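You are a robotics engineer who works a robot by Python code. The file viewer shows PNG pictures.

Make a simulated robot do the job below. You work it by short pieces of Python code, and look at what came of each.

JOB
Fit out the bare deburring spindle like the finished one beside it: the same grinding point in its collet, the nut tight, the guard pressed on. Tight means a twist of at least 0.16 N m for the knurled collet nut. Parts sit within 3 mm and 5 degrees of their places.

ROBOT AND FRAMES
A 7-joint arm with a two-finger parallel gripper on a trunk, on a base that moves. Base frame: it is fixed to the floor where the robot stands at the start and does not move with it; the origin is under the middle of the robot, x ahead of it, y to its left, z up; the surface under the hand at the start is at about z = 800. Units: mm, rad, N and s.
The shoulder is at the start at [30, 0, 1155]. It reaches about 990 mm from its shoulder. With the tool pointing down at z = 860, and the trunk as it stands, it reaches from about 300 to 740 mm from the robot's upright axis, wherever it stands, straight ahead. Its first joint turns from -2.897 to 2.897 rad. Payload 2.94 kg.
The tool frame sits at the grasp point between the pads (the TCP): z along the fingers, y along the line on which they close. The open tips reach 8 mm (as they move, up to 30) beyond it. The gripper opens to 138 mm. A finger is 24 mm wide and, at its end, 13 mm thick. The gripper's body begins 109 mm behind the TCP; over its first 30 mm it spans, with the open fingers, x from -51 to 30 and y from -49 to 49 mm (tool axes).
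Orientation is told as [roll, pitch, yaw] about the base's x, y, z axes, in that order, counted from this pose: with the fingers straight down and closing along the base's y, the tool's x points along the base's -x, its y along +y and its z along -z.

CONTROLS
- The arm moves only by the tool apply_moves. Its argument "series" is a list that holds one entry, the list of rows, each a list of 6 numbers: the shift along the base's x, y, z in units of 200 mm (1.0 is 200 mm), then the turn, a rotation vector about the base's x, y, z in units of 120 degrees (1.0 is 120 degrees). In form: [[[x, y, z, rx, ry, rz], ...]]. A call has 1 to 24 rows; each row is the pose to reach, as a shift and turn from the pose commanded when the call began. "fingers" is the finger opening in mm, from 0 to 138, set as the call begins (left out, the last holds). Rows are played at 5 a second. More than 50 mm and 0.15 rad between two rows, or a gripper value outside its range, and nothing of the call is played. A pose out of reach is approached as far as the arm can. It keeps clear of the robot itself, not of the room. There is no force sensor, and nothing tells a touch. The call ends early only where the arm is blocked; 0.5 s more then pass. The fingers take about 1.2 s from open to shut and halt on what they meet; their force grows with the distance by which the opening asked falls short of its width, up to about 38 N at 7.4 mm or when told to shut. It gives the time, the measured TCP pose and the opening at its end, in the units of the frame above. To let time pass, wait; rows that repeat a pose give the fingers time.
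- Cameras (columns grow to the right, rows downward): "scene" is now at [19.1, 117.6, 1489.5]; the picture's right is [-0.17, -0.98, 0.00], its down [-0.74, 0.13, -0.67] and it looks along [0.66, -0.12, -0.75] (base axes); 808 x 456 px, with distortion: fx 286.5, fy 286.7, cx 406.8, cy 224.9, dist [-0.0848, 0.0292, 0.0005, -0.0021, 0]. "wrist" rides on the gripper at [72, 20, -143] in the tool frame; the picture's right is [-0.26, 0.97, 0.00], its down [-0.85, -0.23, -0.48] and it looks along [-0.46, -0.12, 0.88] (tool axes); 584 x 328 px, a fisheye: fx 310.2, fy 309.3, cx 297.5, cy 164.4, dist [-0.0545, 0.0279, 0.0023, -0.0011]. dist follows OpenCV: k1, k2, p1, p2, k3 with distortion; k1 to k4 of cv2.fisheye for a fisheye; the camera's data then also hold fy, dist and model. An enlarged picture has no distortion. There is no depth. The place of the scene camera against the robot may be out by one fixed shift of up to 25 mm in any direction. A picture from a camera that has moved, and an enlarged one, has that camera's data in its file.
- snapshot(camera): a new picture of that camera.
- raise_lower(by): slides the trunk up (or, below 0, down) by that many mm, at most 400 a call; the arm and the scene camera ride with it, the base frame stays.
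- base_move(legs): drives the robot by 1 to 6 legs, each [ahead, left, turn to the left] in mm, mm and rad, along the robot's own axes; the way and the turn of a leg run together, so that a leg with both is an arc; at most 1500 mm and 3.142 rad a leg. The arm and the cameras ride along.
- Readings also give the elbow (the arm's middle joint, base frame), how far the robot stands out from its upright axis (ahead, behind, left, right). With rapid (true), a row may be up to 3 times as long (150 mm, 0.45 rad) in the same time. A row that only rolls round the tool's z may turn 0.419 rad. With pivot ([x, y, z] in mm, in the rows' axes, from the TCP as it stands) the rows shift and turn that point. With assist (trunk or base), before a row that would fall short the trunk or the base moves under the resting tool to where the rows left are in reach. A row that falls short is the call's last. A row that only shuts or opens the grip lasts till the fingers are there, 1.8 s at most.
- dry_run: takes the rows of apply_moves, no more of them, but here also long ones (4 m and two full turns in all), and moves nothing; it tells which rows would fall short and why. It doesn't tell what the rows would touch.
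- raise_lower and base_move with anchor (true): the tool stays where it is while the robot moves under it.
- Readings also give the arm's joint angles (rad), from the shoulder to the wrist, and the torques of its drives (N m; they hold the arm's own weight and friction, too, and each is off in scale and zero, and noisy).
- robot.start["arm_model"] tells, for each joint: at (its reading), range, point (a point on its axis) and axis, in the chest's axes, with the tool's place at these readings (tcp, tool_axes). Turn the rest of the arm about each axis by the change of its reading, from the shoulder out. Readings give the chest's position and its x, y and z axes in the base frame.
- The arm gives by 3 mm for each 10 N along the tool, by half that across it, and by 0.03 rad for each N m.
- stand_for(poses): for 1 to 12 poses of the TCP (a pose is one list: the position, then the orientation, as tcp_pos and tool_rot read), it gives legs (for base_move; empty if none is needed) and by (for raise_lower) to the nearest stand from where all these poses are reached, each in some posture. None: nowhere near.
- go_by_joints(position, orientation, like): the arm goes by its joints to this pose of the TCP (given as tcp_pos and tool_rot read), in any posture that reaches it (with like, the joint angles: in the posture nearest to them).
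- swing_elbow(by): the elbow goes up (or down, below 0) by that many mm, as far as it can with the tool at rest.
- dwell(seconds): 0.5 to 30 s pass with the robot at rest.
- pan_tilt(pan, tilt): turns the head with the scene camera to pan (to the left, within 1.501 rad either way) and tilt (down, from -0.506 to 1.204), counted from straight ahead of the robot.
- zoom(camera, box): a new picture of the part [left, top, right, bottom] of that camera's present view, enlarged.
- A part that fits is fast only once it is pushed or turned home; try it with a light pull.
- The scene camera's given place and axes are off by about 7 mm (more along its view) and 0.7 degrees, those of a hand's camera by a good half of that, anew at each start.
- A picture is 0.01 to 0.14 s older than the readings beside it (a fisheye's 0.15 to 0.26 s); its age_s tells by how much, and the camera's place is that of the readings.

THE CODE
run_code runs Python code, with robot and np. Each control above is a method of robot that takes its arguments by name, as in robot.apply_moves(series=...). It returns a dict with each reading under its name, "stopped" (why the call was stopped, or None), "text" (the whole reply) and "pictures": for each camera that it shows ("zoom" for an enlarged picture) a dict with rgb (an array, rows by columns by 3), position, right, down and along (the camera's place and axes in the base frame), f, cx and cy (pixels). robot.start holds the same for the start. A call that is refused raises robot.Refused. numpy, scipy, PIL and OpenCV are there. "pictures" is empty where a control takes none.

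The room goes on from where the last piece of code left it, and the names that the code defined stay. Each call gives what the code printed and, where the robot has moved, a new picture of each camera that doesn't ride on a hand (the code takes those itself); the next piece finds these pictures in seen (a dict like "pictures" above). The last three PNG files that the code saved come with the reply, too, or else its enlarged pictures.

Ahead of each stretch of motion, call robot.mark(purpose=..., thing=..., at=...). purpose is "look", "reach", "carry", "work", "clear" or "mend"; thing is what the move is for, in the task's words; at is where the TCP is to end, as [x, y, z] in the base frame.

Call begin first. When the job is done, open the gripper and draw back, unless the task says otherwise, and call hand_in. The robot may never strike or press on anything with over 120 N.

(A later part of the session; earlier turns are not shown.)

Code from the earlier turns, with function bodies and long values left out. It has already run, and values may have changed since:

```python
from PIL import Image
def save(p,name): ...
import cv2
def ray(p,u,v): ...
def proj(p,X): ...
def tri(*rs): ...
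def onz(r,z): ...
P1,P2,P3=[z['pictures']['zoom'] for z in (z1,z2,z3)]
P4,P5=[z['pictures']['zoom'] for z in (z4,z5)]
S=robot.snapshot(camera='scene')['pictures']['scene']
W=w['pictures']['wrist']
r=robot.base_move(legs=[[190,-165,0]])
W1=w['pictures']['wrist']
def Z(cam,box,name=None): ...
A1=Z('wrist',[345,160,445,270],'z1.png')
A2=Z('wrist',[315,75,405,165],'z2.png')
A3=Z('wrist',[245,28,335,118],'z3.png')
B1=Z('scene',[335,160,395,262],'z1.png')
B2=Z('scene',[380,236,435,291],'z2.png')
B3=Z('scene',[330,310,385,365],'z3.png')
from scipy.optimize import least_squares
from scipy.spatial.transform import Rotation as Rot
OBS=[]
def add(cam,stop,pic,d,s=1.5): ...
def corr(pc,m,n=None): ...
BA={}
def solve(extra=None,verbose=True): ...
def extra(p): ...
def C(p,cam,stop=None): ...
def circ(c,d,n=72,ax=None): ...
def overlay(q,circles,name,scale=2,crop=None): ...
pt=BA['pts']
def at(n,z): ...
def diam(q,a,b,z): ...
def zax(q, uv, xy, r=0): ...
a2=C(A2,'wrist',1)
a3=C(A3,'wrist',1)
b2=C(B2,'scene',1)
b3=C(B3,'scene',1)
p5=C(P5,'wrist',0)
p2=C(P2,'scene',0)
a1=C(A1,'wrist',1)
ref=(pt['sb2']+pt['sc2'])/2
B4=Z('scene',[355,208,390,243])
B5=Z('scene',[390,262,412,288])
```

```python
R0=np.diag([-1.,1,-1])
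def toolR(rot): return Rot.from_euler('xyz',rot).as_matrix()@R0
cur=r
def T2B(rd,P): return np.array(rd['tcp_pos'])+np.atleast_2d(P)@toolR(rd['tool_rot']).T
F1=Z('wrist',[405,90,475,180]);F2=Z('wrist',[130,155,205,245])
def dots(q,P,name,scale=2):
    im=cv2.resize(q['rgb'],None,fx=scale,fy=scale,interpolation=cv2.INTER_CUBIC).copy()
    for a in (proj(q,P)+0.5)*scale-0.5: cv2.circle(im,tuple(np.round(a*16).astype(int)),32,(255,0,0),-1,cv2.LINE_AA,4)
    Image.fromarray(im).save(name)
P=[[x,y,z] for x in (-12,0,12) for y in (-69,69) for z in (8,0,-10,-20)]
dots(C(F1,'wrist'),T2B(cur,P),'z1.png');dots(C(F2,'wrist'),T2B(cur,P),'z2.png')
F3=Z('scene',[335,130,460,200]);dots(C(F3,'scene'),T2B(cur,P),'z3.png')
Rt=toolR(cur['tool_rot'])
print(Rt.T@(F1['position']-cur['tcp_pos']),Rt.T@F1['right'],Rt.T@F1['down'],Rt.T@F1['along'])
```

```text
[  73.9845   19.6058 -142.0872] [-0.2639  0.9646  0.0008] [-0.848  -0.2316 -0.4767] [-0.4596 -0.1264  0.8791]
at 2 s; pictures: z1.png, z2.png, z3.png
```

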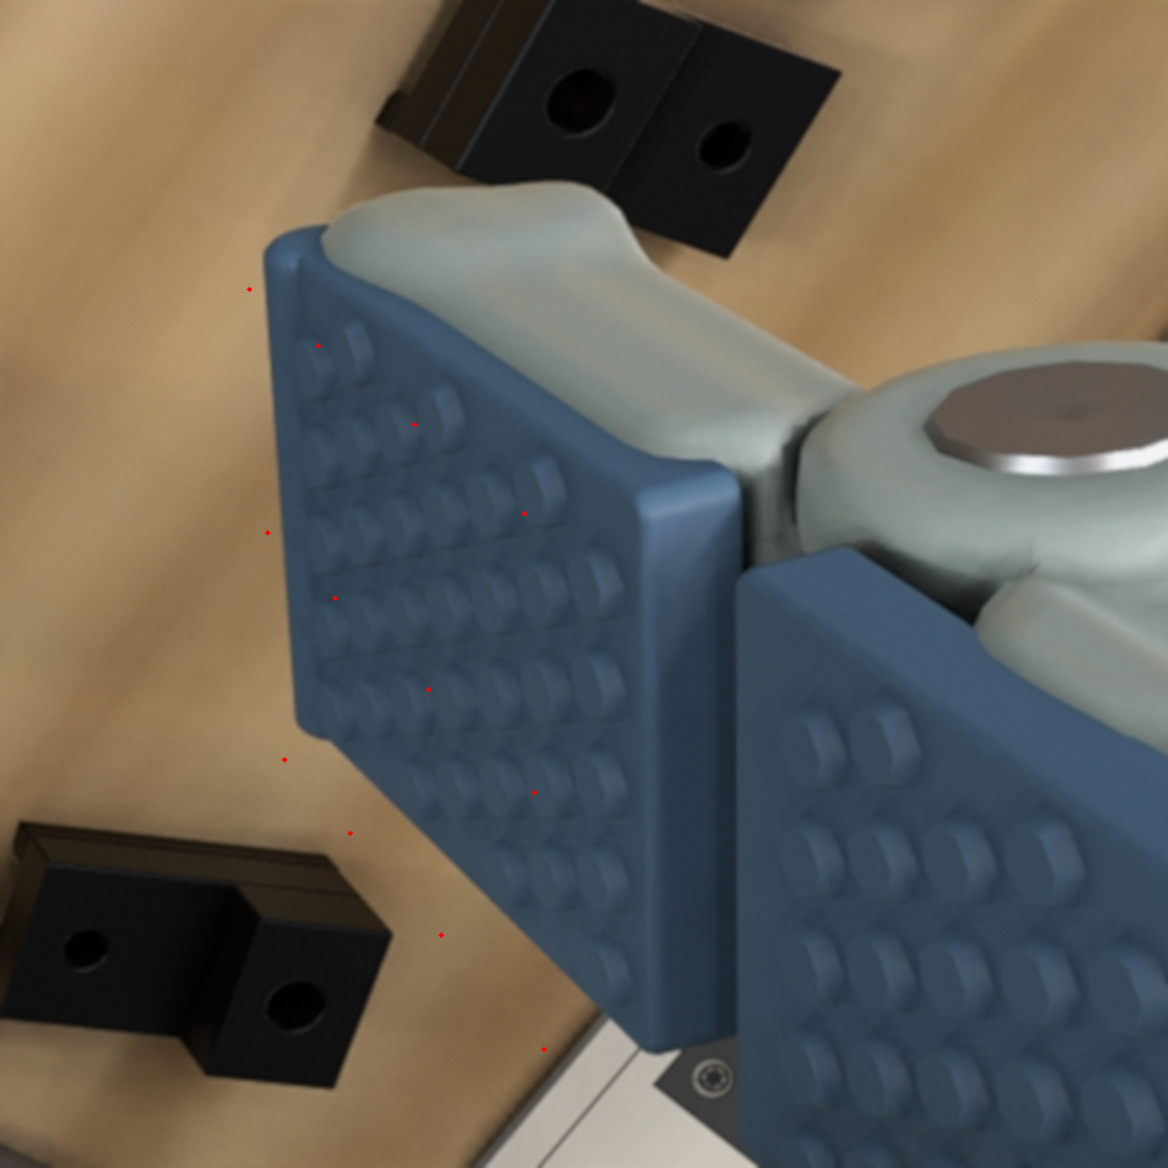

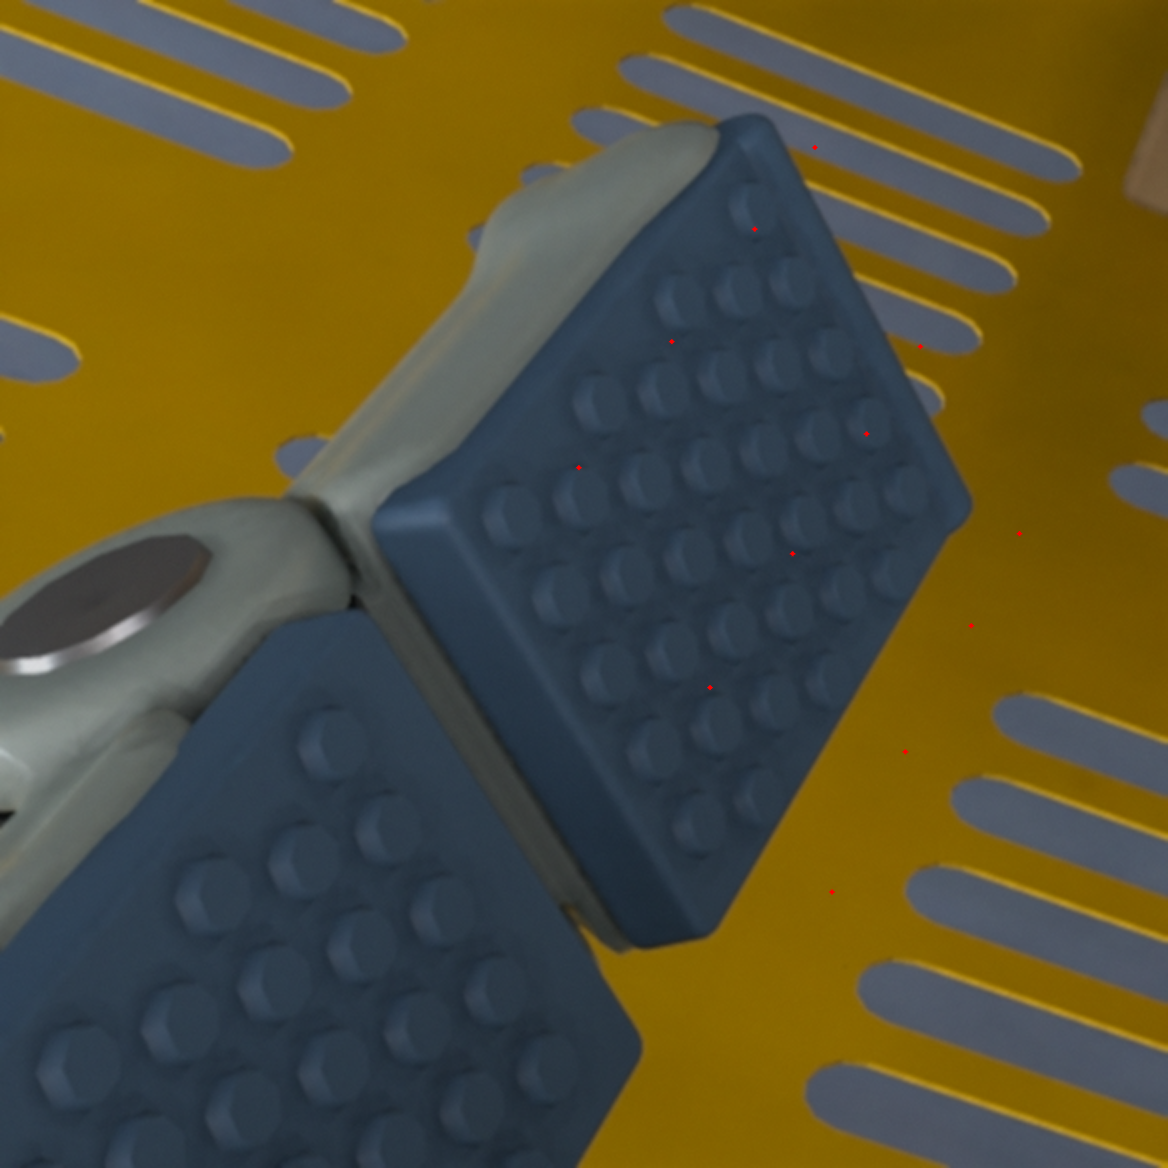

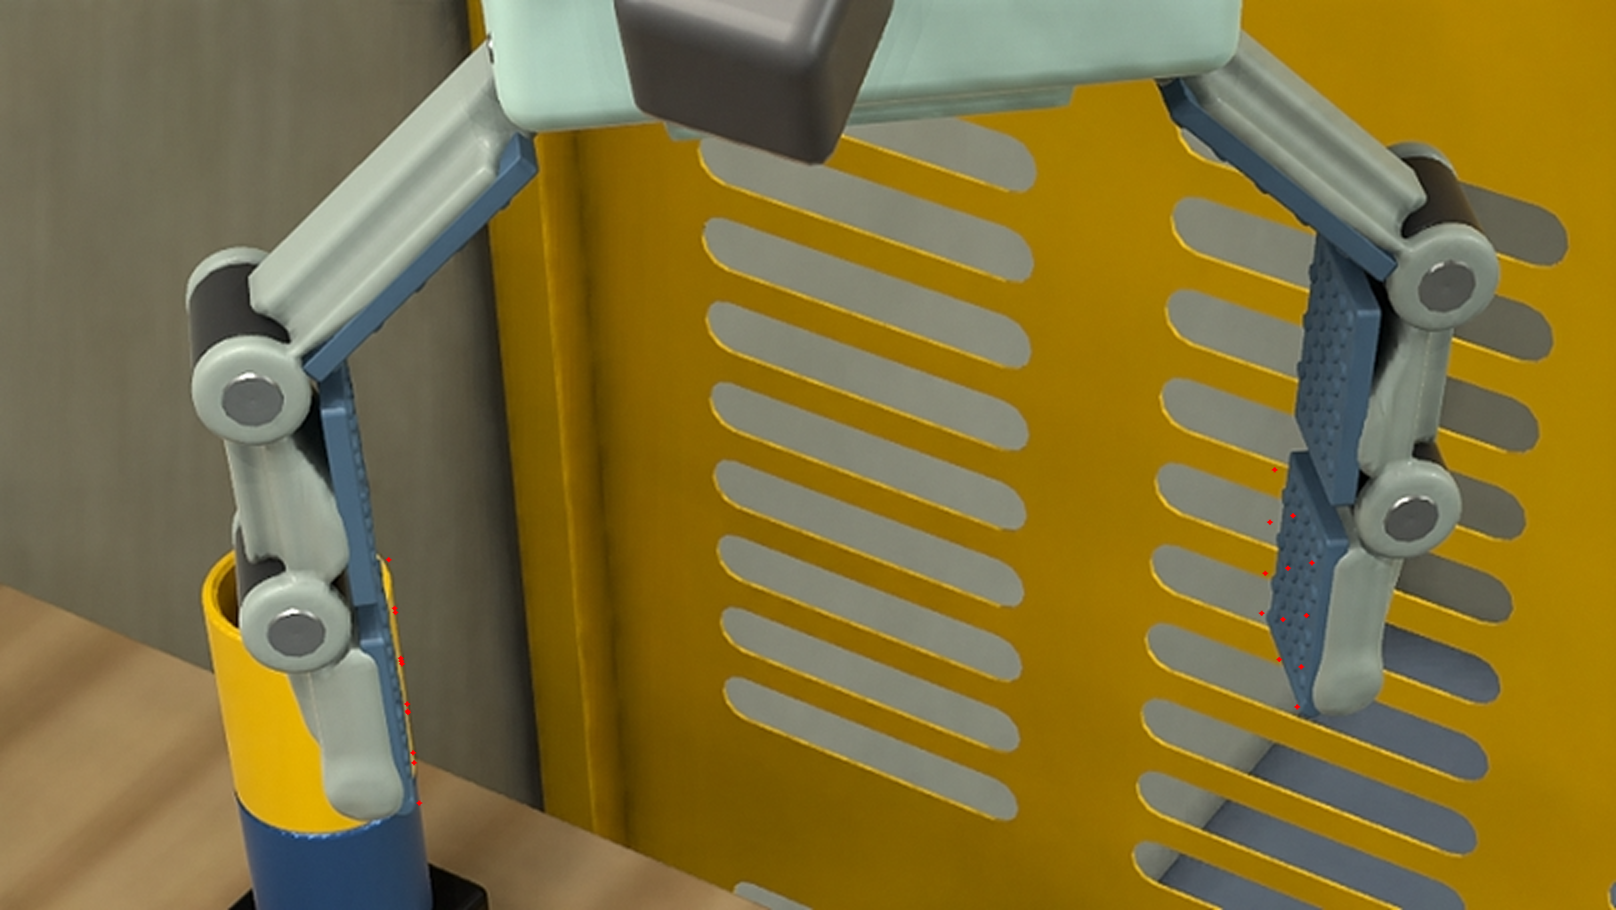

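```python
GIV=[]
def note_given(rd,pic):
    Rt=toolR(rd['tool_rot']);GIV.append(np.concatenate([Rt.T@(pic['position']-np.array(rd['tcp_pos'])),Rt.T@pic['right'],Rt.T@pic['down'],Rt.T@pic['along']]))
note_given(robot.start,W);note_given(cur,F1)
def toolpic(p):
    g=np.mean(GIV,0);q={k:v for k,v in p.items()};q.update(position=g[:3],right=g[3:6],down=g[6:9],along=g[9:12]);return q
print(np.array(GIV))
h=lambda u,v:((u+.5)/2-.5,(v+.5)/2-.5)
# fingertip fit (tool frame)
FO=[(F1,h(266,246),(1,1,0)),(F1,h(297,728),(-1,1,0)),(F1,h(641,510),(1,1,1)),(F1,h(645,1052),(-1,1,1)),
    (F2,h(771,112),(1,-1,0)),(F2,h(975,503),(-1,-1,0)),(F2,h(443,500),(1,-1,1)),(F2,h(714,938),(-1,-1,1))]
def fres(x):
    m=x[:6];w0,w1,y0,y1,z0,z1=x[6:];r=[]
    for p,uv,(sx,sy,b) in FO:
        X=[sx*(w1 if b else w0),sy*(y1 if b else y0),z1 if b else z0]
        r+=list((proj(corr(toolpic(p),m),X)[0]-uv)/2)
    r+=list(m[:3]/3)+list((m[3:]-BA['m']['wrist'][3:])/0.003)+[(y0-69.5)/1,(y1-y0)/0.5,(z0-8)/0.7]
    return r
s=least_squares(fres,np.r_[np.zeros(6),12,12,69,69,8,-22],x_scale='jac');print(s.x,s.fun.round(1))
print(np.sqrt(np.diag(np.linalg.inv(s.jac.T@s.jac))))
q=corr(toolpic(F1),s.x[:6]);print(q['position'],q['right'],q['down'],q['along'])
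cmd=dict(p=np.array(cur['tcp_pos'],float),R=Rot.from_euler('xyz',cur['tool_rot']))
def path(p,yaw=None,via=(),v=40,w=0.13,R=None,nmin=2,hold=0):
    p=np.array(p,float);R1=R if R is not None else (cmd['R'] if yaw is None else Rot.from_euler('z',yaw))
    pts=np.array([cmd['p'],*via,p],float)
    if len(via):
        for _ in range(3):
            a=pts[:-1]*.75+pts[1:]*.25;b=pts[:-1]*.25+pts[1:]*.75
            pts=np.vstack([pts[:1],np.stack([a,b],1).reshape(-1,3),pts[-1:]])
    L=np.r_[0,np.cumsum(np.linalg.norm(np.diff(pts,axis=0),axis=1))]
    rv=(R1*cmd['R'].inv()).as_rotvec()
    for n in range(nmin,25):
        sp=np.minimum(np.minimum(np.arange(n)+1,n-np.arange(n)),2.5);s=np.cumsum(sp)/sp.sum();mx=sp.max()/sp.sum()
        if L[-1]*mx<=v and np.linalg.norm(rv)*mx<=w: break
    rows=[]
    for t in s:
        x=np.array([np.interp(t*L[-1],L,pts[:,i]) for i in range(3)]) if L[-1]>0 else p
        rows.append([float(a) for a in np.r_[(x-cmd['p'])/200,rv*t/np.radians(120)]])
    rows+=[rows[-1]]*hold
    return rows,p,R1
def brief(r): print({k:r.get(k) for k in ['stopped','time_s','tcp_pos','tool_rot','opening','joint angles','joint torques','trunk travel left (down, up)']})
def go(p,yaw=None,fingers=None,**k):
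    global cur
    rows,p,R1=path(p,yaw,**k)
    kw={} if fingers is None else dict(fingers=fingers)
    cur=robot.apply_moves(series=[rows],**kw);cmd.update(p=p,R=R1);brief(cur)
    if cur['stopped']: print(cur['text'])
    return cur
rows,_,_=path([621,-91.6,895],-0.5);print(len(rows));print(robot.dry_run(series=[rows])['text'])
```

```text
[[  74.4769   19.4254 -142.5745   -0.2606    0.9655   -0.0002   -0.8495   -0.2296   -0.4751   -0.4587   -0.1236    0.88  ]
 [  73.9845   19.6058 -142.0872   -0.2639    0.9646    0.0008   -0.848    -0.2316   -0.4767   -0.4596   -0.1264    0.8791]]
[  0.4392   2.2877   2.3623   0.0017  -0.      -0.004   12.0451  11.8171  70.0231  71.1895   7.9461 -24.9003] [-0.2 -0.   0.1 -0.9 -0.5 -0.8  0.6  1.4 -0.8 -0.1  0.   0.3  1.1  0.9 -0.4 -0.9  0.1  0.8  0.8  0.2  0.3 -0.9  0.5  2.3 -0.1]
[0.4581 0.5715 1.9013 0.0028 0.0025 0.0009 0.1719 0.1632 0.7909 0.8172 0.6873 0.7841]
[  71.0892   19.1166 -141.3418] [-0.2589  0.9659  0.0022] [-0.8506 -0.2269 -0.4744] [-0.4577 -0.1247  0.8803]
8
every row is in reach
at 2 s; pictures: scene
```

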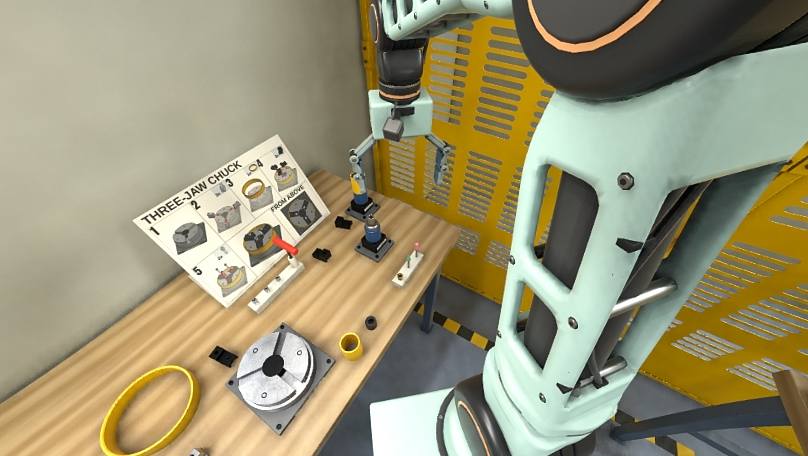

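```python
mw0=s.x[:6].copy()
robot.mark(purpose='reach',thing='collet',at=[624,-92,856])
go([624,-92,895],-0.5,fingers=32)
W2=robot.snapshot(camera='wrist')['pictures']['wrist'];note_given(cur,W2);rd2=cur
Image.fromarray(W2['rgb']).resize((1168,656),Image.LANCZOS).save('s.png')
D1=Z('wrist',[245,85,355,195],'z1.png')
D2=Z('scene',[370,225,430,295],'z2.png')
print(GIV[-1])
```

```text
{'stopped': None, 'time_s': 4.4, 'tcp_pos': [624.8, -94.3, 893.9], 'tool_rot': [-0.003, 0.0, -0.5], 'opening': 32.5, 'joint angles': [-0.232, 0.506, -0.075, 2.119, 0.068, 0.52, 0.613], 'joint torques': [0.39, -11.68, 0.27, -3.64, 0.09, 0.11, 0.03], 'trunk travel left (down, up)': [-375.0, 79.0]}
[  73.0704   20.2725 -143.3615   -0.263     0.9648    0.0006   -0.8488   -0.2312   -0.4755   -0.4586   -0.1256    0.8798]
at 4 s; pictures: scene, s.png, z1.png, z2.png
```

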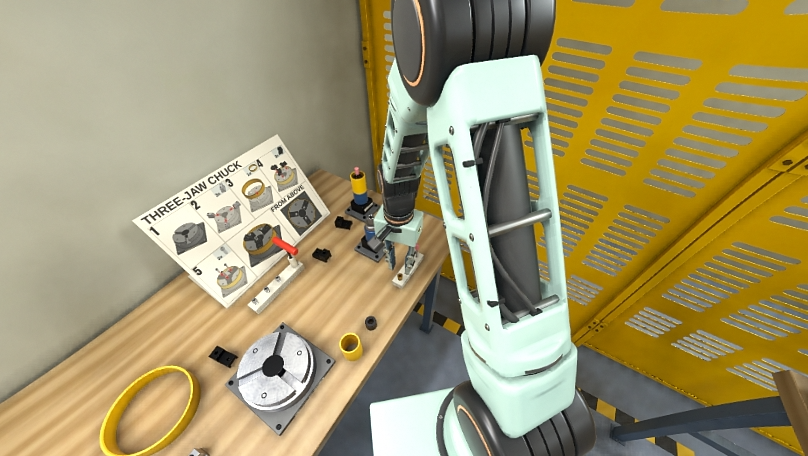

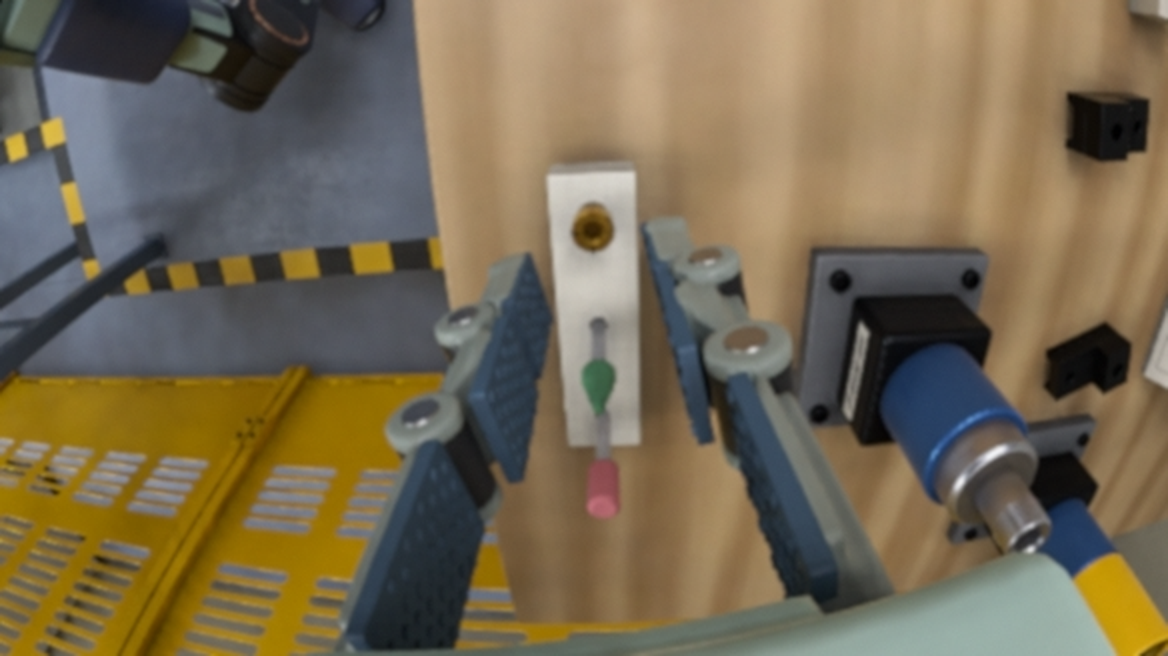

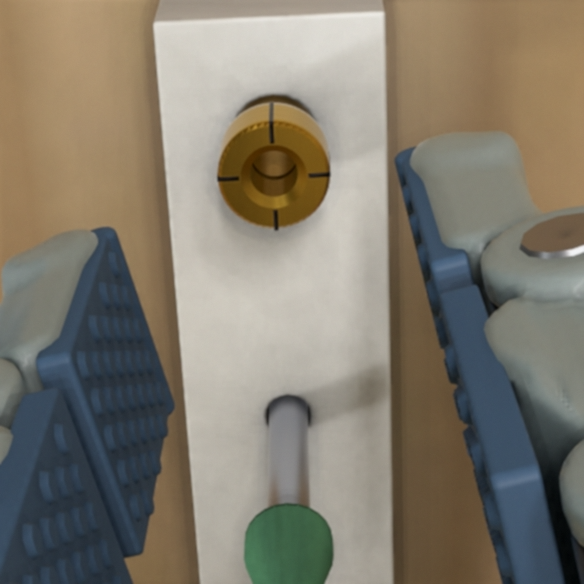

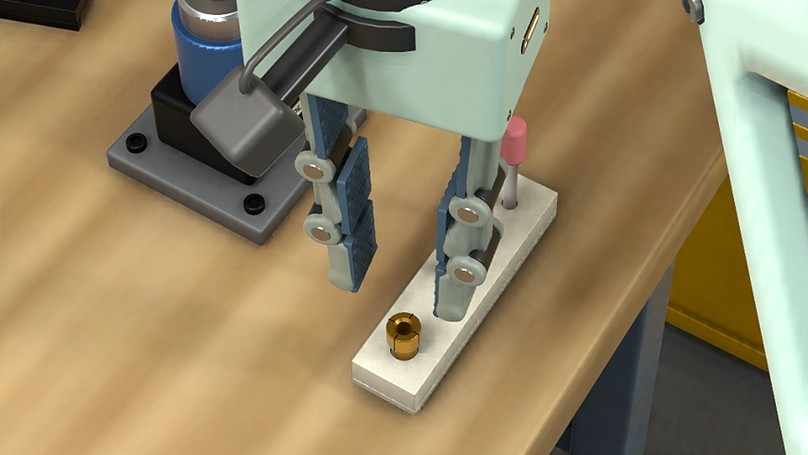

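```python
D3=Z('wrist',[395,115,505,225],'z1.png')
D4=Z('wrist',[465,205,545,285],'z2.png')
D5=Z('scene',[340,163,380,220],'z3.png')
```

```text
at 4 s; pictures: z1.png, z2.png, z3.png
```

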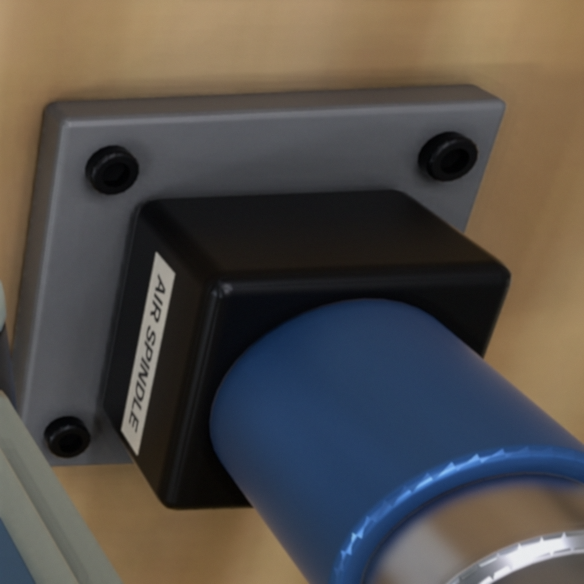

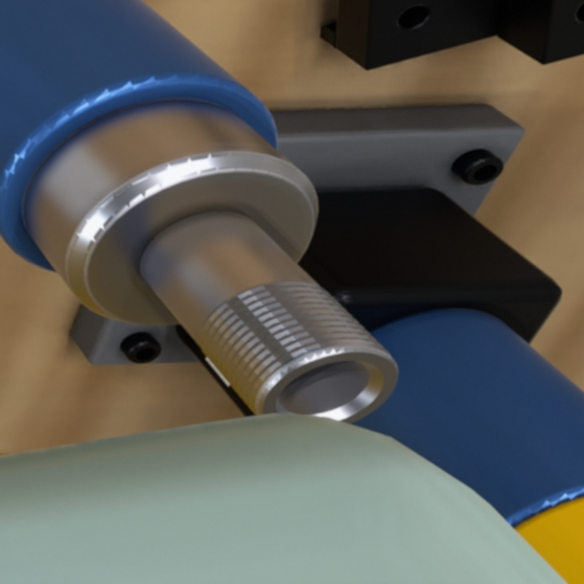

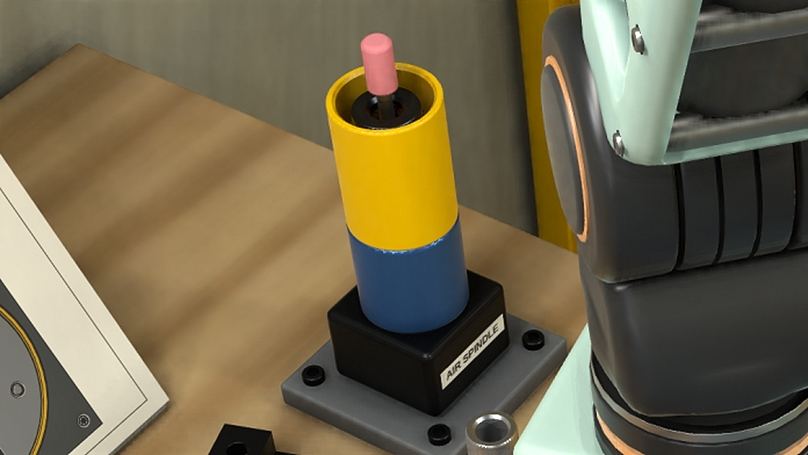

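```python
D6=Z('wrist',[260,185,340,265],'z1.png')
D7=Z('scene',[380,255,420,290],'z2.png')
```

```text
at 4 s; pictures: z1.png, z2.png
```

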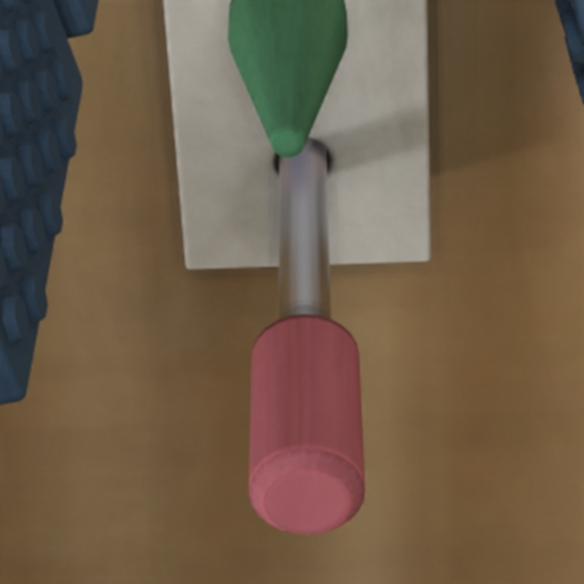

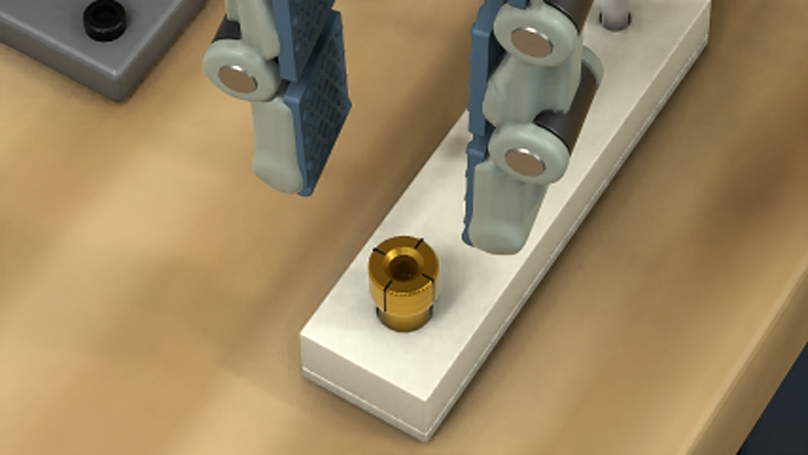

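```python
def ortho(R):
    U,_,Vt=np.linalg.svd(R);return U@Vt
def picR(p): return ortho(np.stack([p['right'],p['down'],p['along']],1).astype(float))
STOP={}   # k -> dict(tp,tR,cp,cR)
def stop(k,rd,wp): STOP[k]=dict(tp=np.array(rd['tcp_pos'],float),tR=toolR(rd['tool_rot']),cp=np.array(wp['position'],float),cR=picR(wp),cmd=cmd['p'].copy(),j=rd['joint angles'])
stop(0,robot.start,W);stop(1,r,W1);stop(2,rd2,W2)
SC={0:(np.array(S['position'],float),picR(S)),1:(np.array(B1['position'],float),picR(B1))}
OB=[]  # cam, stop, intr, name, uv, sigma ; names starting with '@' are in the tool frame
def ob(cam,k,pic,d,s=1.5):
    intr=(pic['f'],pic['cx'],pic['cy'])
    for n,uv in d.items(): OB.append((cam,k,intr,n,np.array(uv,float),s))
for cam,k,pc,n,u,v,s_ in OBS: OB.append((cam,k,(pc['f'],pc['cx'],pc['cy']),n,np.array([u,v],float),s_))
ob('wrist',1,F1,{'@o+n':h(266,246),'@o+f':h(297,728)},3);ob('wrist',1,F2,{'@o-n':h(771,112),'@o-f':h(975,503)},3)
ob('wrist',2,D1,dict(collet=(274,176),ghole=(288.5,416),h1=(384,12),h2=(154,21)));ob('wrist',2,D1,{'@a+n':(395,153),'@a-n':(112,227),'@a-f':(175,407)},2)
ob('wrist',2,D3,dict(sa=(113,172),sb=(452,158),sc=(67,439)))
ob('wrist',2,D4,dict(sp=(329,390),sb2=(482,168),sc2=(143,350)),2.5)
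ob('wrist',2,D6,dict(gtip=(288,144),phole=(303.5,161),ptop=(307,497),h3=(186,269),h4=(430,261)),2)
ob('scene',2,D5,dict(ptop2=(376,41),guard2=(385,96),sa2=(439,432),sb2=(313,373),sc2=(533,337),sp=(491,429)))
ob('scene',2,D7,dict(collet=(403.5,265),sa=(104,17),h1=(301,333),h2=(427,403),phole=(615,18)));ob('scene',2,D7,{'@a+n':(310,197),'@a+f':(352,106),'@a-n':(463,241)},2.5)
PT={n:v.copy() for n,v in BA['pts'].items()}
ref=(PT['sb2']+PT['sc2'])/2;PT['ptop2']=np.r_[ref[:2],980];PT['guard2']=np.r_[ref[:2],954]
for sy,a in ((1,'+'),(-1,'-')):
    for sx,b in ((1,'n'),(-1,'f')):
        PT['@o'+a+b]=np.array([12.*sx,70*sy,8]);PT['@a'+a+b]=np.array([12.*sx,17*sy,29])
def cons(p):
    r=extra(p)
    for g in 'oa':
        a=p['@'+g+'+n']
        for n,sg in (('+f',[-1,1,1]),('-n',[1,-1,1]),('-f',[-1,-1,1])): r+=list((p['@'+g+n]-a*sg)/0.1)
    r+=[(p['@o+n'][0]-12)/.2,(p['@a+n'][0]-12)/.2,(p['@o+n'][1]-69.7)/.8,(p['@o+n'][2]-8)/.5,(p['@a+n'][1]-p['@o+n'][1]+(137.8-32.3)/2)/.5]
    r+=list((p['ptop2'][:2]-(p['sb2'][:2]+p['sc2'][:2])/2)/0.3)+list((p['guard2'][:2]-p['ptop2'][:2])/0.3)
    return r
CONS=[cons];M={}
def fit(show=None):
    names=sorted(PT);ks=sorted(STOP);ni={n:i for i,n in enumerate(names)}
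    gp=np.mean([s['tR'].T@(s['cp']-s['tp']) for s in STOP.values()],0);gR=ortho(np.mean([s['tR'].T@s['cR'] for s in STOP.values()],0))
    E=lambda v:cv2.Rodrigues(np.asarray(v,float))[0]
    Lg=lambda R:cv2.Rodrigues(R)[0].ravel()
    k0=24+6*len(ks)
    def un(x):
        wp=gp+x[:3];wR=gR@E(x[3:6])
        sc={i:(SC[i][0]+SC[i][1]@x[6:9]+x[12+6*i:15+6*i],E(x[15+6*i:18+6*i])@SC[i][1]@E(x[9:12])) for i in (0,1)}
        T={k:(STOP[k]['tp']+x[24+6*i:27+6*i],E(x[27+6*i:30+6*i])@STOP[k]['tR']) for i,k in enumerate(ks)}
        return wp,wR,sc,T,{n:x[k0+3*i:k0+3*i+3] for n,i in ni.items()}
    def res(x):
        wp,wR,sc,T,p=un(x);r=[]
        for cam,k,(f,cx,cy),n,uv,s in OB:
            tp,tR=T[k];X=p[n]
            if n[0]=='@': X=tp+tR@X
            c=wR.T@(tR.T@(X-tp)-wp) if cam=='wrist' else sc[min(k,1)][1].T@(X-sc[min(k,1)][0])
            r+=[(c[0]/c[2]*f+cx-uv[0])/s,(c[1]/c[2]*f+cy-uv[1])/s]
        r+=list(x[:3]/3)+list(x[3:6]/.005)+list(x[6:9]/14)+list(x[9:12]/.008)
        for i in (0,1): r+=list(x[12+6*i:15+6*i]/.8)+list(x[15+6*i:18+6*i]/.0015)
        for k in ks:
            tp,tR=T[k];s=STOP[k]
            r+=list((tp-s['tp'])/.7)+list(Lg(tR@s['tR'].T)/.002)+list((tp+tR@gp-s['cp'])/.7)+list(Lg(tR@gR@s['cR'].T)/.002)
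        for c in CONS: r+=list(c(p))
        return np.array(r)
    x0=np.r_[np.zeros(k0),np.ravel([PT[n] for n in names])]
    if 'x' in M: n_=min(len(M['x']),k0);x0[:n_]=M['x'][:n_]
    sol=least_squares(res,x0,x_scale='jac',loss='soft_l1',f_scale=2,max_nfev=40)
    wp,wR,sc,T,p=un(sol.x);PT.update({n:v.copy() for n,v in p.items()});M.update(wp=wp,wR=wR,sc=sc,T=T,x=sol.x[:k0],gp=gp,gR=gR)
    print('rms',np.sqrt(np.mean(sol.fun**2)).round(2),'wp',wp.round(2),'rot',sol.x[3:6].round(4))
    for i,o in enumerate(OB):
        e=sol.fun[2*i:2*i+2]
        if np.abs(e).max()>2.5: print('big',o[0],o[1],o[3],e.round(1))
    k=ks[-1];print('tool',k,T[k][0].round(2),Rot.from_matrix(T[k][1]@R0).as_euler('xyz').round(4),'cmd',STOP[k]['cmd'])
    for n in (show or names): print(n,p[n].round(2))
def V(pic,cam,k):
    q=dict(pic)
    if cam=='wrist': tp,tR=M['T'][k];o=tp+tR@M['wp'];R=tR@M['wR']
    elif cam=='tool': o=M['wp'];R=M['wR']
    else: o,R=M['sc'][min(k,1)]
    q.update(position=o,right=R[:,0],down=R[:,1],along=R[:,2]);return q
fit()
```

```text
rms 0.4 wp [  70.89   19.58 -141.09] rot [ 0.0019 -0.0024 -0.0033]
tool 2 [625.1  -93.58 894.11] [-0.0021  0.0006 -0.4999] cmd [624. -92. 895.]
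@a+f [-12.07  16.62  29.61]
@a+n [12.08 16.64 29.6 ]
@a-f [-12.09 -16.63  29.6 ]
@a-n [ 12.07 -16.66  29.59]
@o+f [-12.03  69.87   7.97]
@o+n [12.02 69.87  7.97]
@o-f [-12.   -69.87   7.98]
@o-n [ 12.03 -69.86   7.98]
collet [622.52 -92.52 833.68]
cs [430.96 104.58 815.63]
ghole [ 656.67 -122.41  816.57]
gtip [ 656.37 -122.1   875.53]
guard [448.89  48.49 860.02]
guard2 [928.82  -7.43 954.3 ]
h1 [620.19 -69.63 816.51]
h2 [599.18 -93.44 816.52]
h3 [ 692.69 -174.96  816.59]
h4 [ 713.6  -151.21  816.47]
nut [508.36  -0.78 825.47]
phole [ 690.62 -152.01  816.5 ]
ptop [ 690.38 -151.74  874.44]
ptop2 [928.83  -7.42 980.4 ]
sa [712.47 -36.56 813.49]
sa2 [880.95 -10.9  813.49]
sb [757.41  14.88 813.5 ]
sb2 [925.44  40.68 813.48]
sc [763.85 -81.46 813.48]
sc2 [932.25 -55.6  813.49]
sp [760.68 -33.23 934.84]
at 4 s; pictures: none, as the robot has not moved
```

```python
def rel(d,**k): return go(cmd['p']+np.array(d,float),**k)
rel([-2.6,1.1,-38.3],v=16)
def shot(k):
    w=robot.snapshot(camera='wrist')['pictures']['wrist'];stop(k,cur,w);return w
W3=shot(3)
E1=Z('wrist',[250,90,350,190],'z1.png')
E2=Z('scene',[380,255,420,290],'z2.png')
```

```text
{'stopped': None, 'time_s': 5.6, 'tcp_pos': [623.8, -92.2, 855.5], 'tool_rot': [-0.001, 0.0, -0.5], 'opening': 32.5, 'joint angles': [-0.223, 0.599, -0.063, 2.122, 0.08, 0.424, 0.602], 'joint torques': [0.3, -11.79, -0.26, -2.61, -0.03, -0.04, 0.11], 'trunk travel left (down, up)': [-375.0, 79.0]}
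at 6 s; pictures: scene, z1.png, z2.png
```

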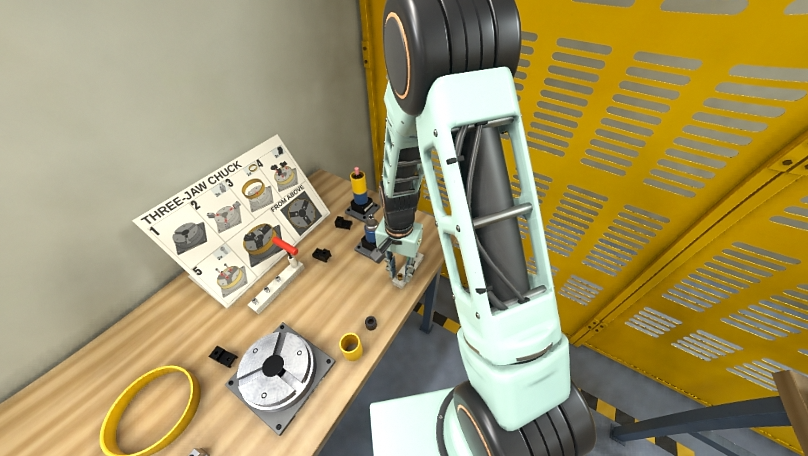

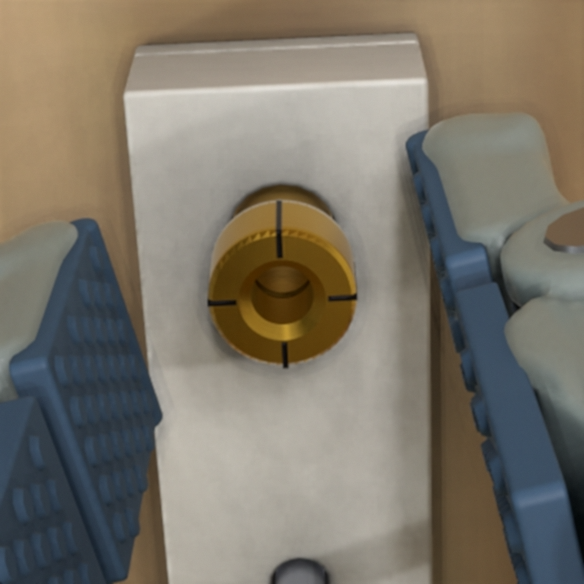

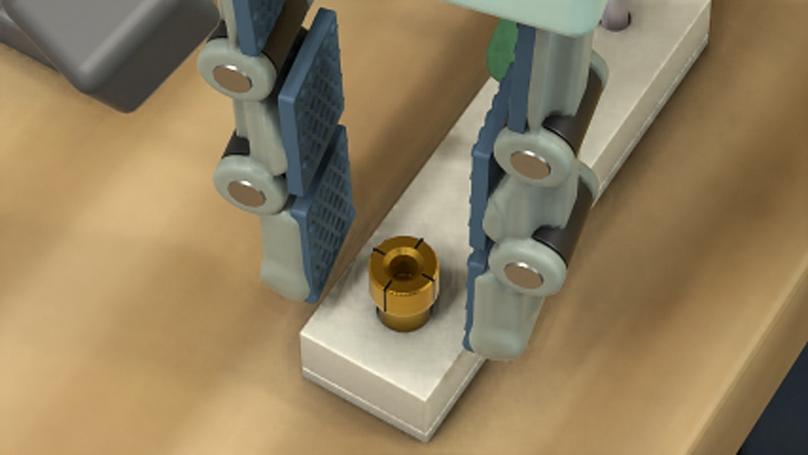

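```python
ob('wrist',3,E1,dict(collet=(282.5,300),h1=(427,78),h2=(124,95)))
ob('scene',3,E2,dict(collet=(404,265)));ob('scene',3,E2,{'@a+n':(314,304),'@a+f':(356,216),'@a-n':(464,347)},2.5)
fit(['collet','sp','@a+n'])
def intool(k,X): tp,tR=M['T'][k];return (tR.T@(np.array(X)-tp)).round(2)
print(intool(3,PT['collet']))
c=PT['collet']
overlay(V(E1,'wrist',3),[(c,15),(c-[0,0,8],15),(c,8.5),([c[0],c[1],816.5],12)],'z1.png')
```

```text
rms 0.44 wp [  70.91   19.37 -140.84] rot [ 0.0012 -0.0017 -0.003 ]
tool 3 [623.57 -93.25 855.82] [-0.0005  0.0005 -0.4997] cmd [621.4 -90.9 856.7]
collet [622.83 -92.12 833.61]
sp [760.93 -32.83 934.75]
@a+n [12.04 16.61 29.56]
[ 1.18  0.65 22.21]
at 6 s; pictures: z1.png
```

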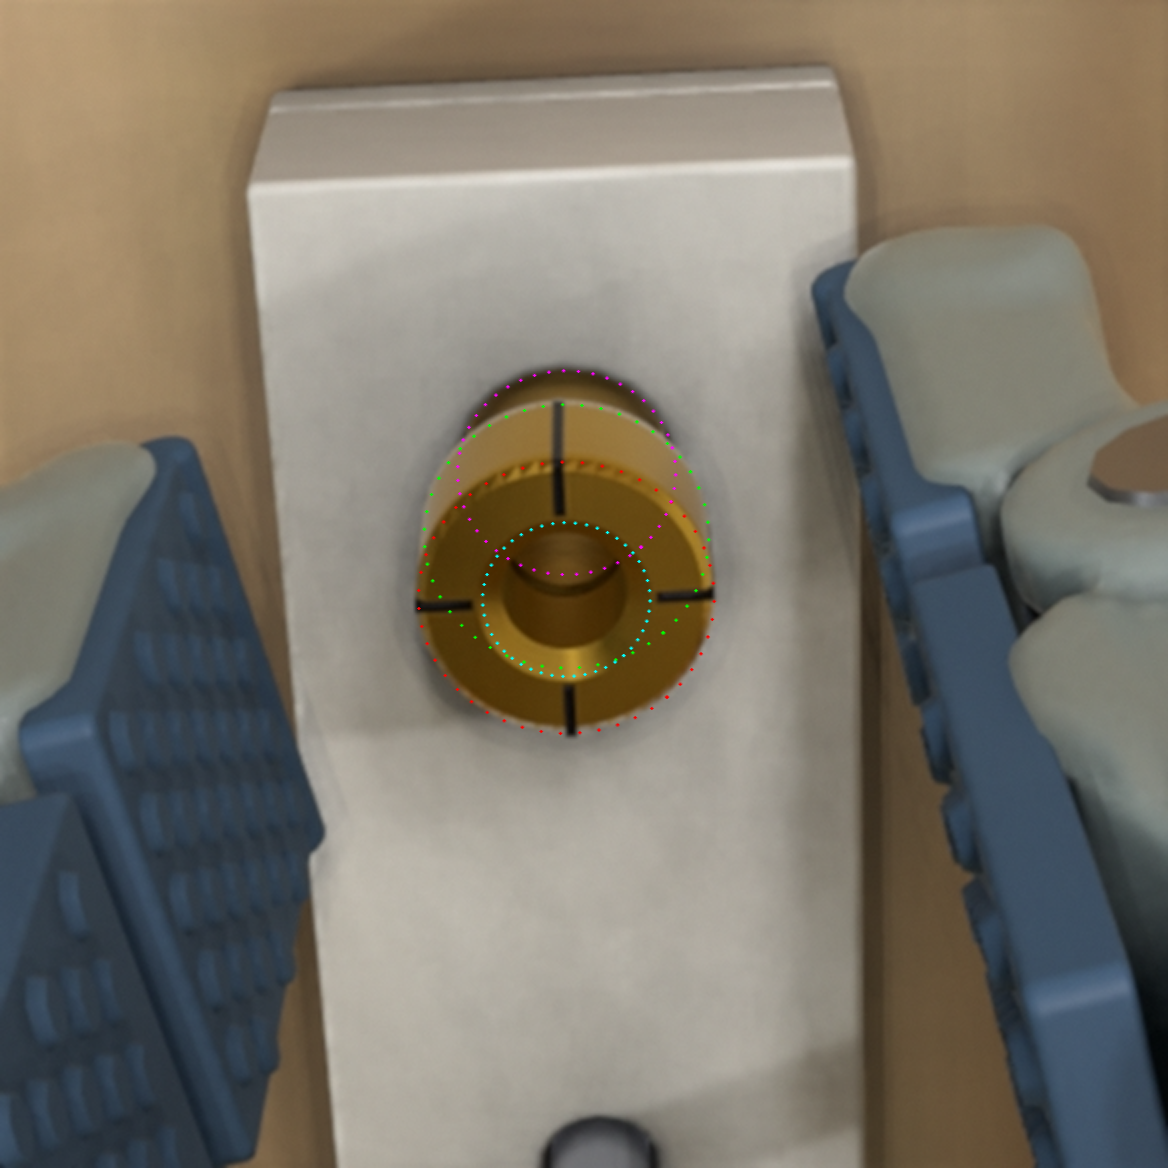

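```python
rel([-0.5,0.8,0],fingers=0,nmin=1,hold=2)
W4=shot(4)
E1=Z('wrist',[250,90,350,190],'z1.png')
E2=Z('scene',[380,255,420,290],'z2.png')
```

```text
{'stopped': None, 'time_s': 6.7, 'tcp_pos': [623.0, -90.3, 854.7], 'tool_rot': [-0.003, 0.0, -0.5], 'opening': 14.7, 'joint angles': [-0.23, 0.599, -0.065, 2.122, 0.079, 0.424, 0.607], 'joint torques': [-0.29, -11.76, 0.31, -3.53, 0.17, -0.15, 0.13], 'trunk travel left (down, up)': [-375.0, 79.0]}
at 7 s; pictures: scene, z1.png, z2.png
```

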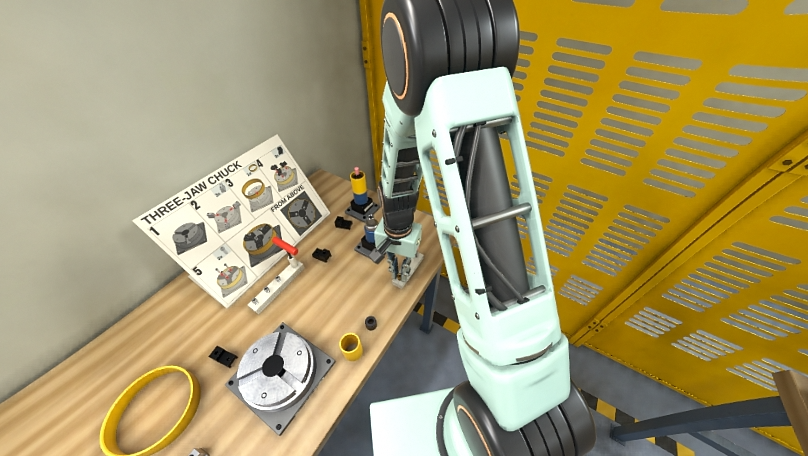

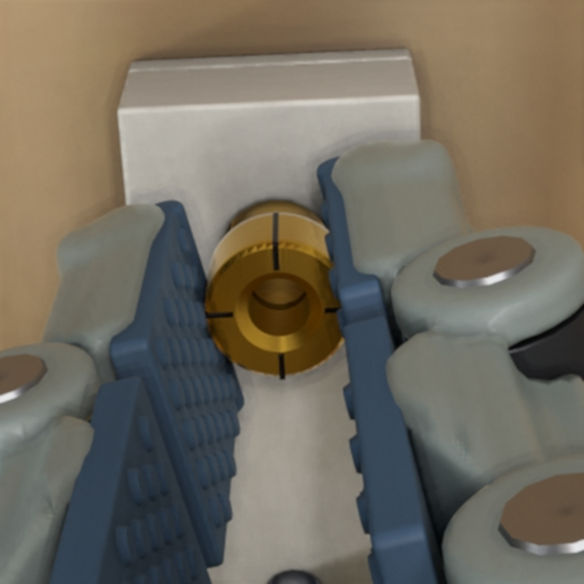

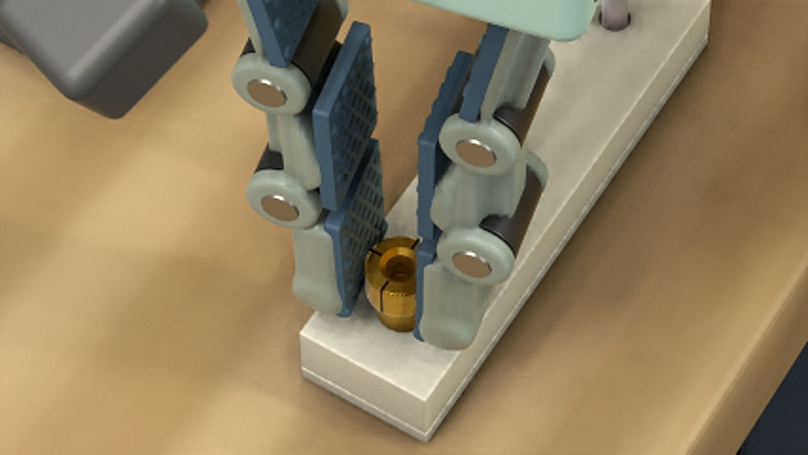

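```python
robot.mark(purpose='carry',thing='collet',at=[761,-33,965])
p0=cmd['p'].copy()
go([760.3,-32.5,1000],via=[p0+[0,0,60],p0+[0,0,130],[715,-52,1030],[760.3,-32.5,1025]],v=34)
W5=shot(5)
E1=Z('wrist',[250,75,350,175],'z1.png')
E2=Z('scene',[350,195,390,235],'z2.png')
```

```text
{'stopped': None, 'time_s': 9.4, 'tcp_pos': [760.7, -32.4, 1001.6], 'tool_rot': [-0.001, 0.0, -0.5], 'opening': 14.7, 'joint angles': [-0.291, 0.623, -0.08, 1.504, 0.052, 1.018, 0.702], 'joint torques': [0.35, -13.82, -0.14, -5.66, 0.03, -0.09, 0.1], 'trunk travel left (down, up)': [-375.0, 79.0]}
at 9 s; pictures: scene, z1.png, z2.png
```

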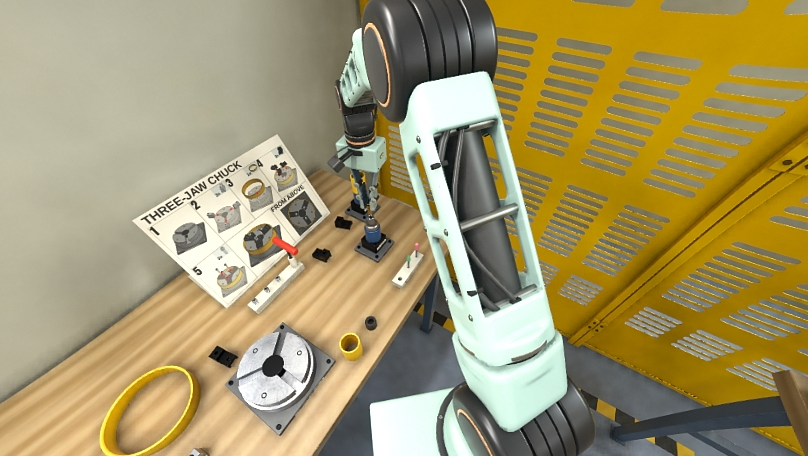

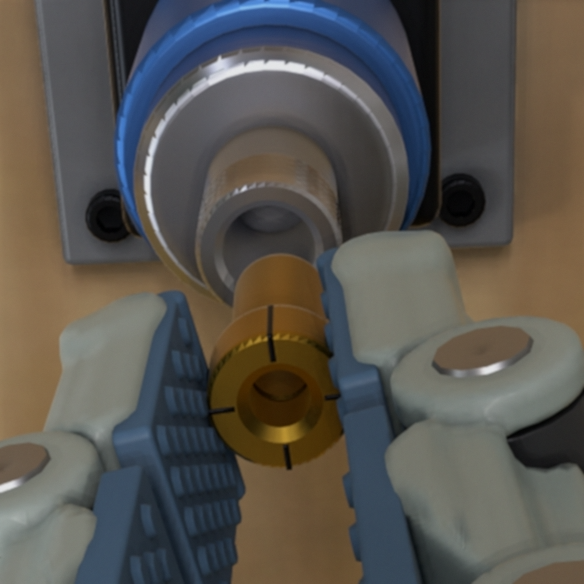

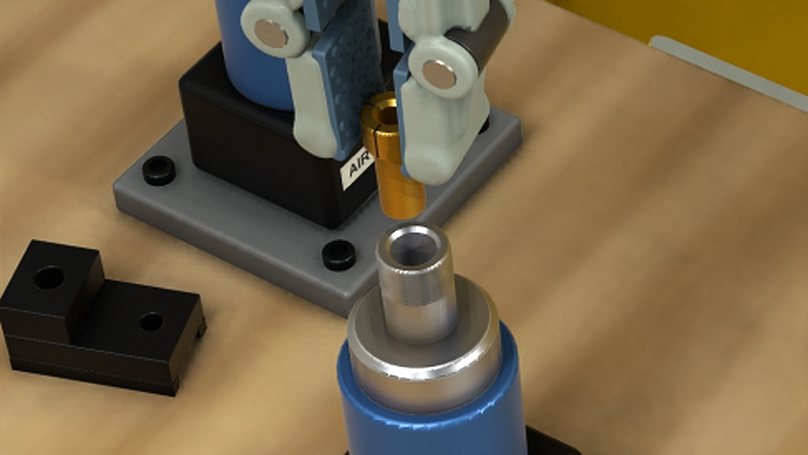

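```python
ob('wrist',5,E1,dict(sc=(108,215),sp=(270,253)),2.5)
ob('scene',5,E2,dict(sp=(414,246),sa2=(338,253),sb2=(159,169)));ob('scene',5,E2,{'@b+n':(343,162),'@b-n':(401,176)},2.5)
ob('wrist',5,E1,{'@b+n':(316,255),'@b-n':(182,290),'@b-f':(246,489)},2.5)
PT['@b+n']=np.array([12,7.5,29.8]);PT['@b-n']=np.array([12,-7.5,29.8]);PT['@b-f']=np.array([-12,-7.5,29.8])
CONS.append(lambda p:list((p['@b-n']-p['@b+n']*[1,-1,1])/.1)+list((p['@b-f']-p['@b+n']*[-1,-1,1])/.1)+[(p['@b+n'][0]-12)/.2,(p['@b+n'][2]-p['@a+n'][2]-.2)/.5])
fit(['sp','@b+n'])
G1=Z('wrist',[268,98,328,158]);G2=Z('scene',[358,200,380,222])
tp,tR=M['T'][5]
ct=np.array([0.3,0,22.1]);ax=np.array([0,0,1.])
def colmodel(k,ct,ax,L=30):
    tp,tR=M['T'][k];a=tR@ax;c=tp+tR@ct
    return [(c,15,a),(c,8.7,a),(c+8*a,15,a),(c+L*a,11,a)]
nose=lambda:[(PT['sp']-[0,0,.5],18),(PT['sp'],13.8)]
overlay(V(G1,'wrist',5),colmodel(5,ct,ax)+nose(),'z1.png')
overlay(V(G2,'scene',5),colmodel(5,ct,ax)+nose(),'z2.png')
print(intool(5,PT['sp']))
```

```text
rms 0.46 wp [  70.98   19.37 -140.79] rot [ 0.0009 -0.0016 -0.0027]
tool 5 [ 761.65  -31.84 1001.04] [-0.0015 -0.0011 -0.5001] cmd [ 760.3  -32.5 1000. ]
sp [760.57 -32.85 935.02]
@b+n [12.01  7.18 28.82]
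[ 0.53 -1.3  66.02]
at 9 s; pictures: z1.png, z2.png
```

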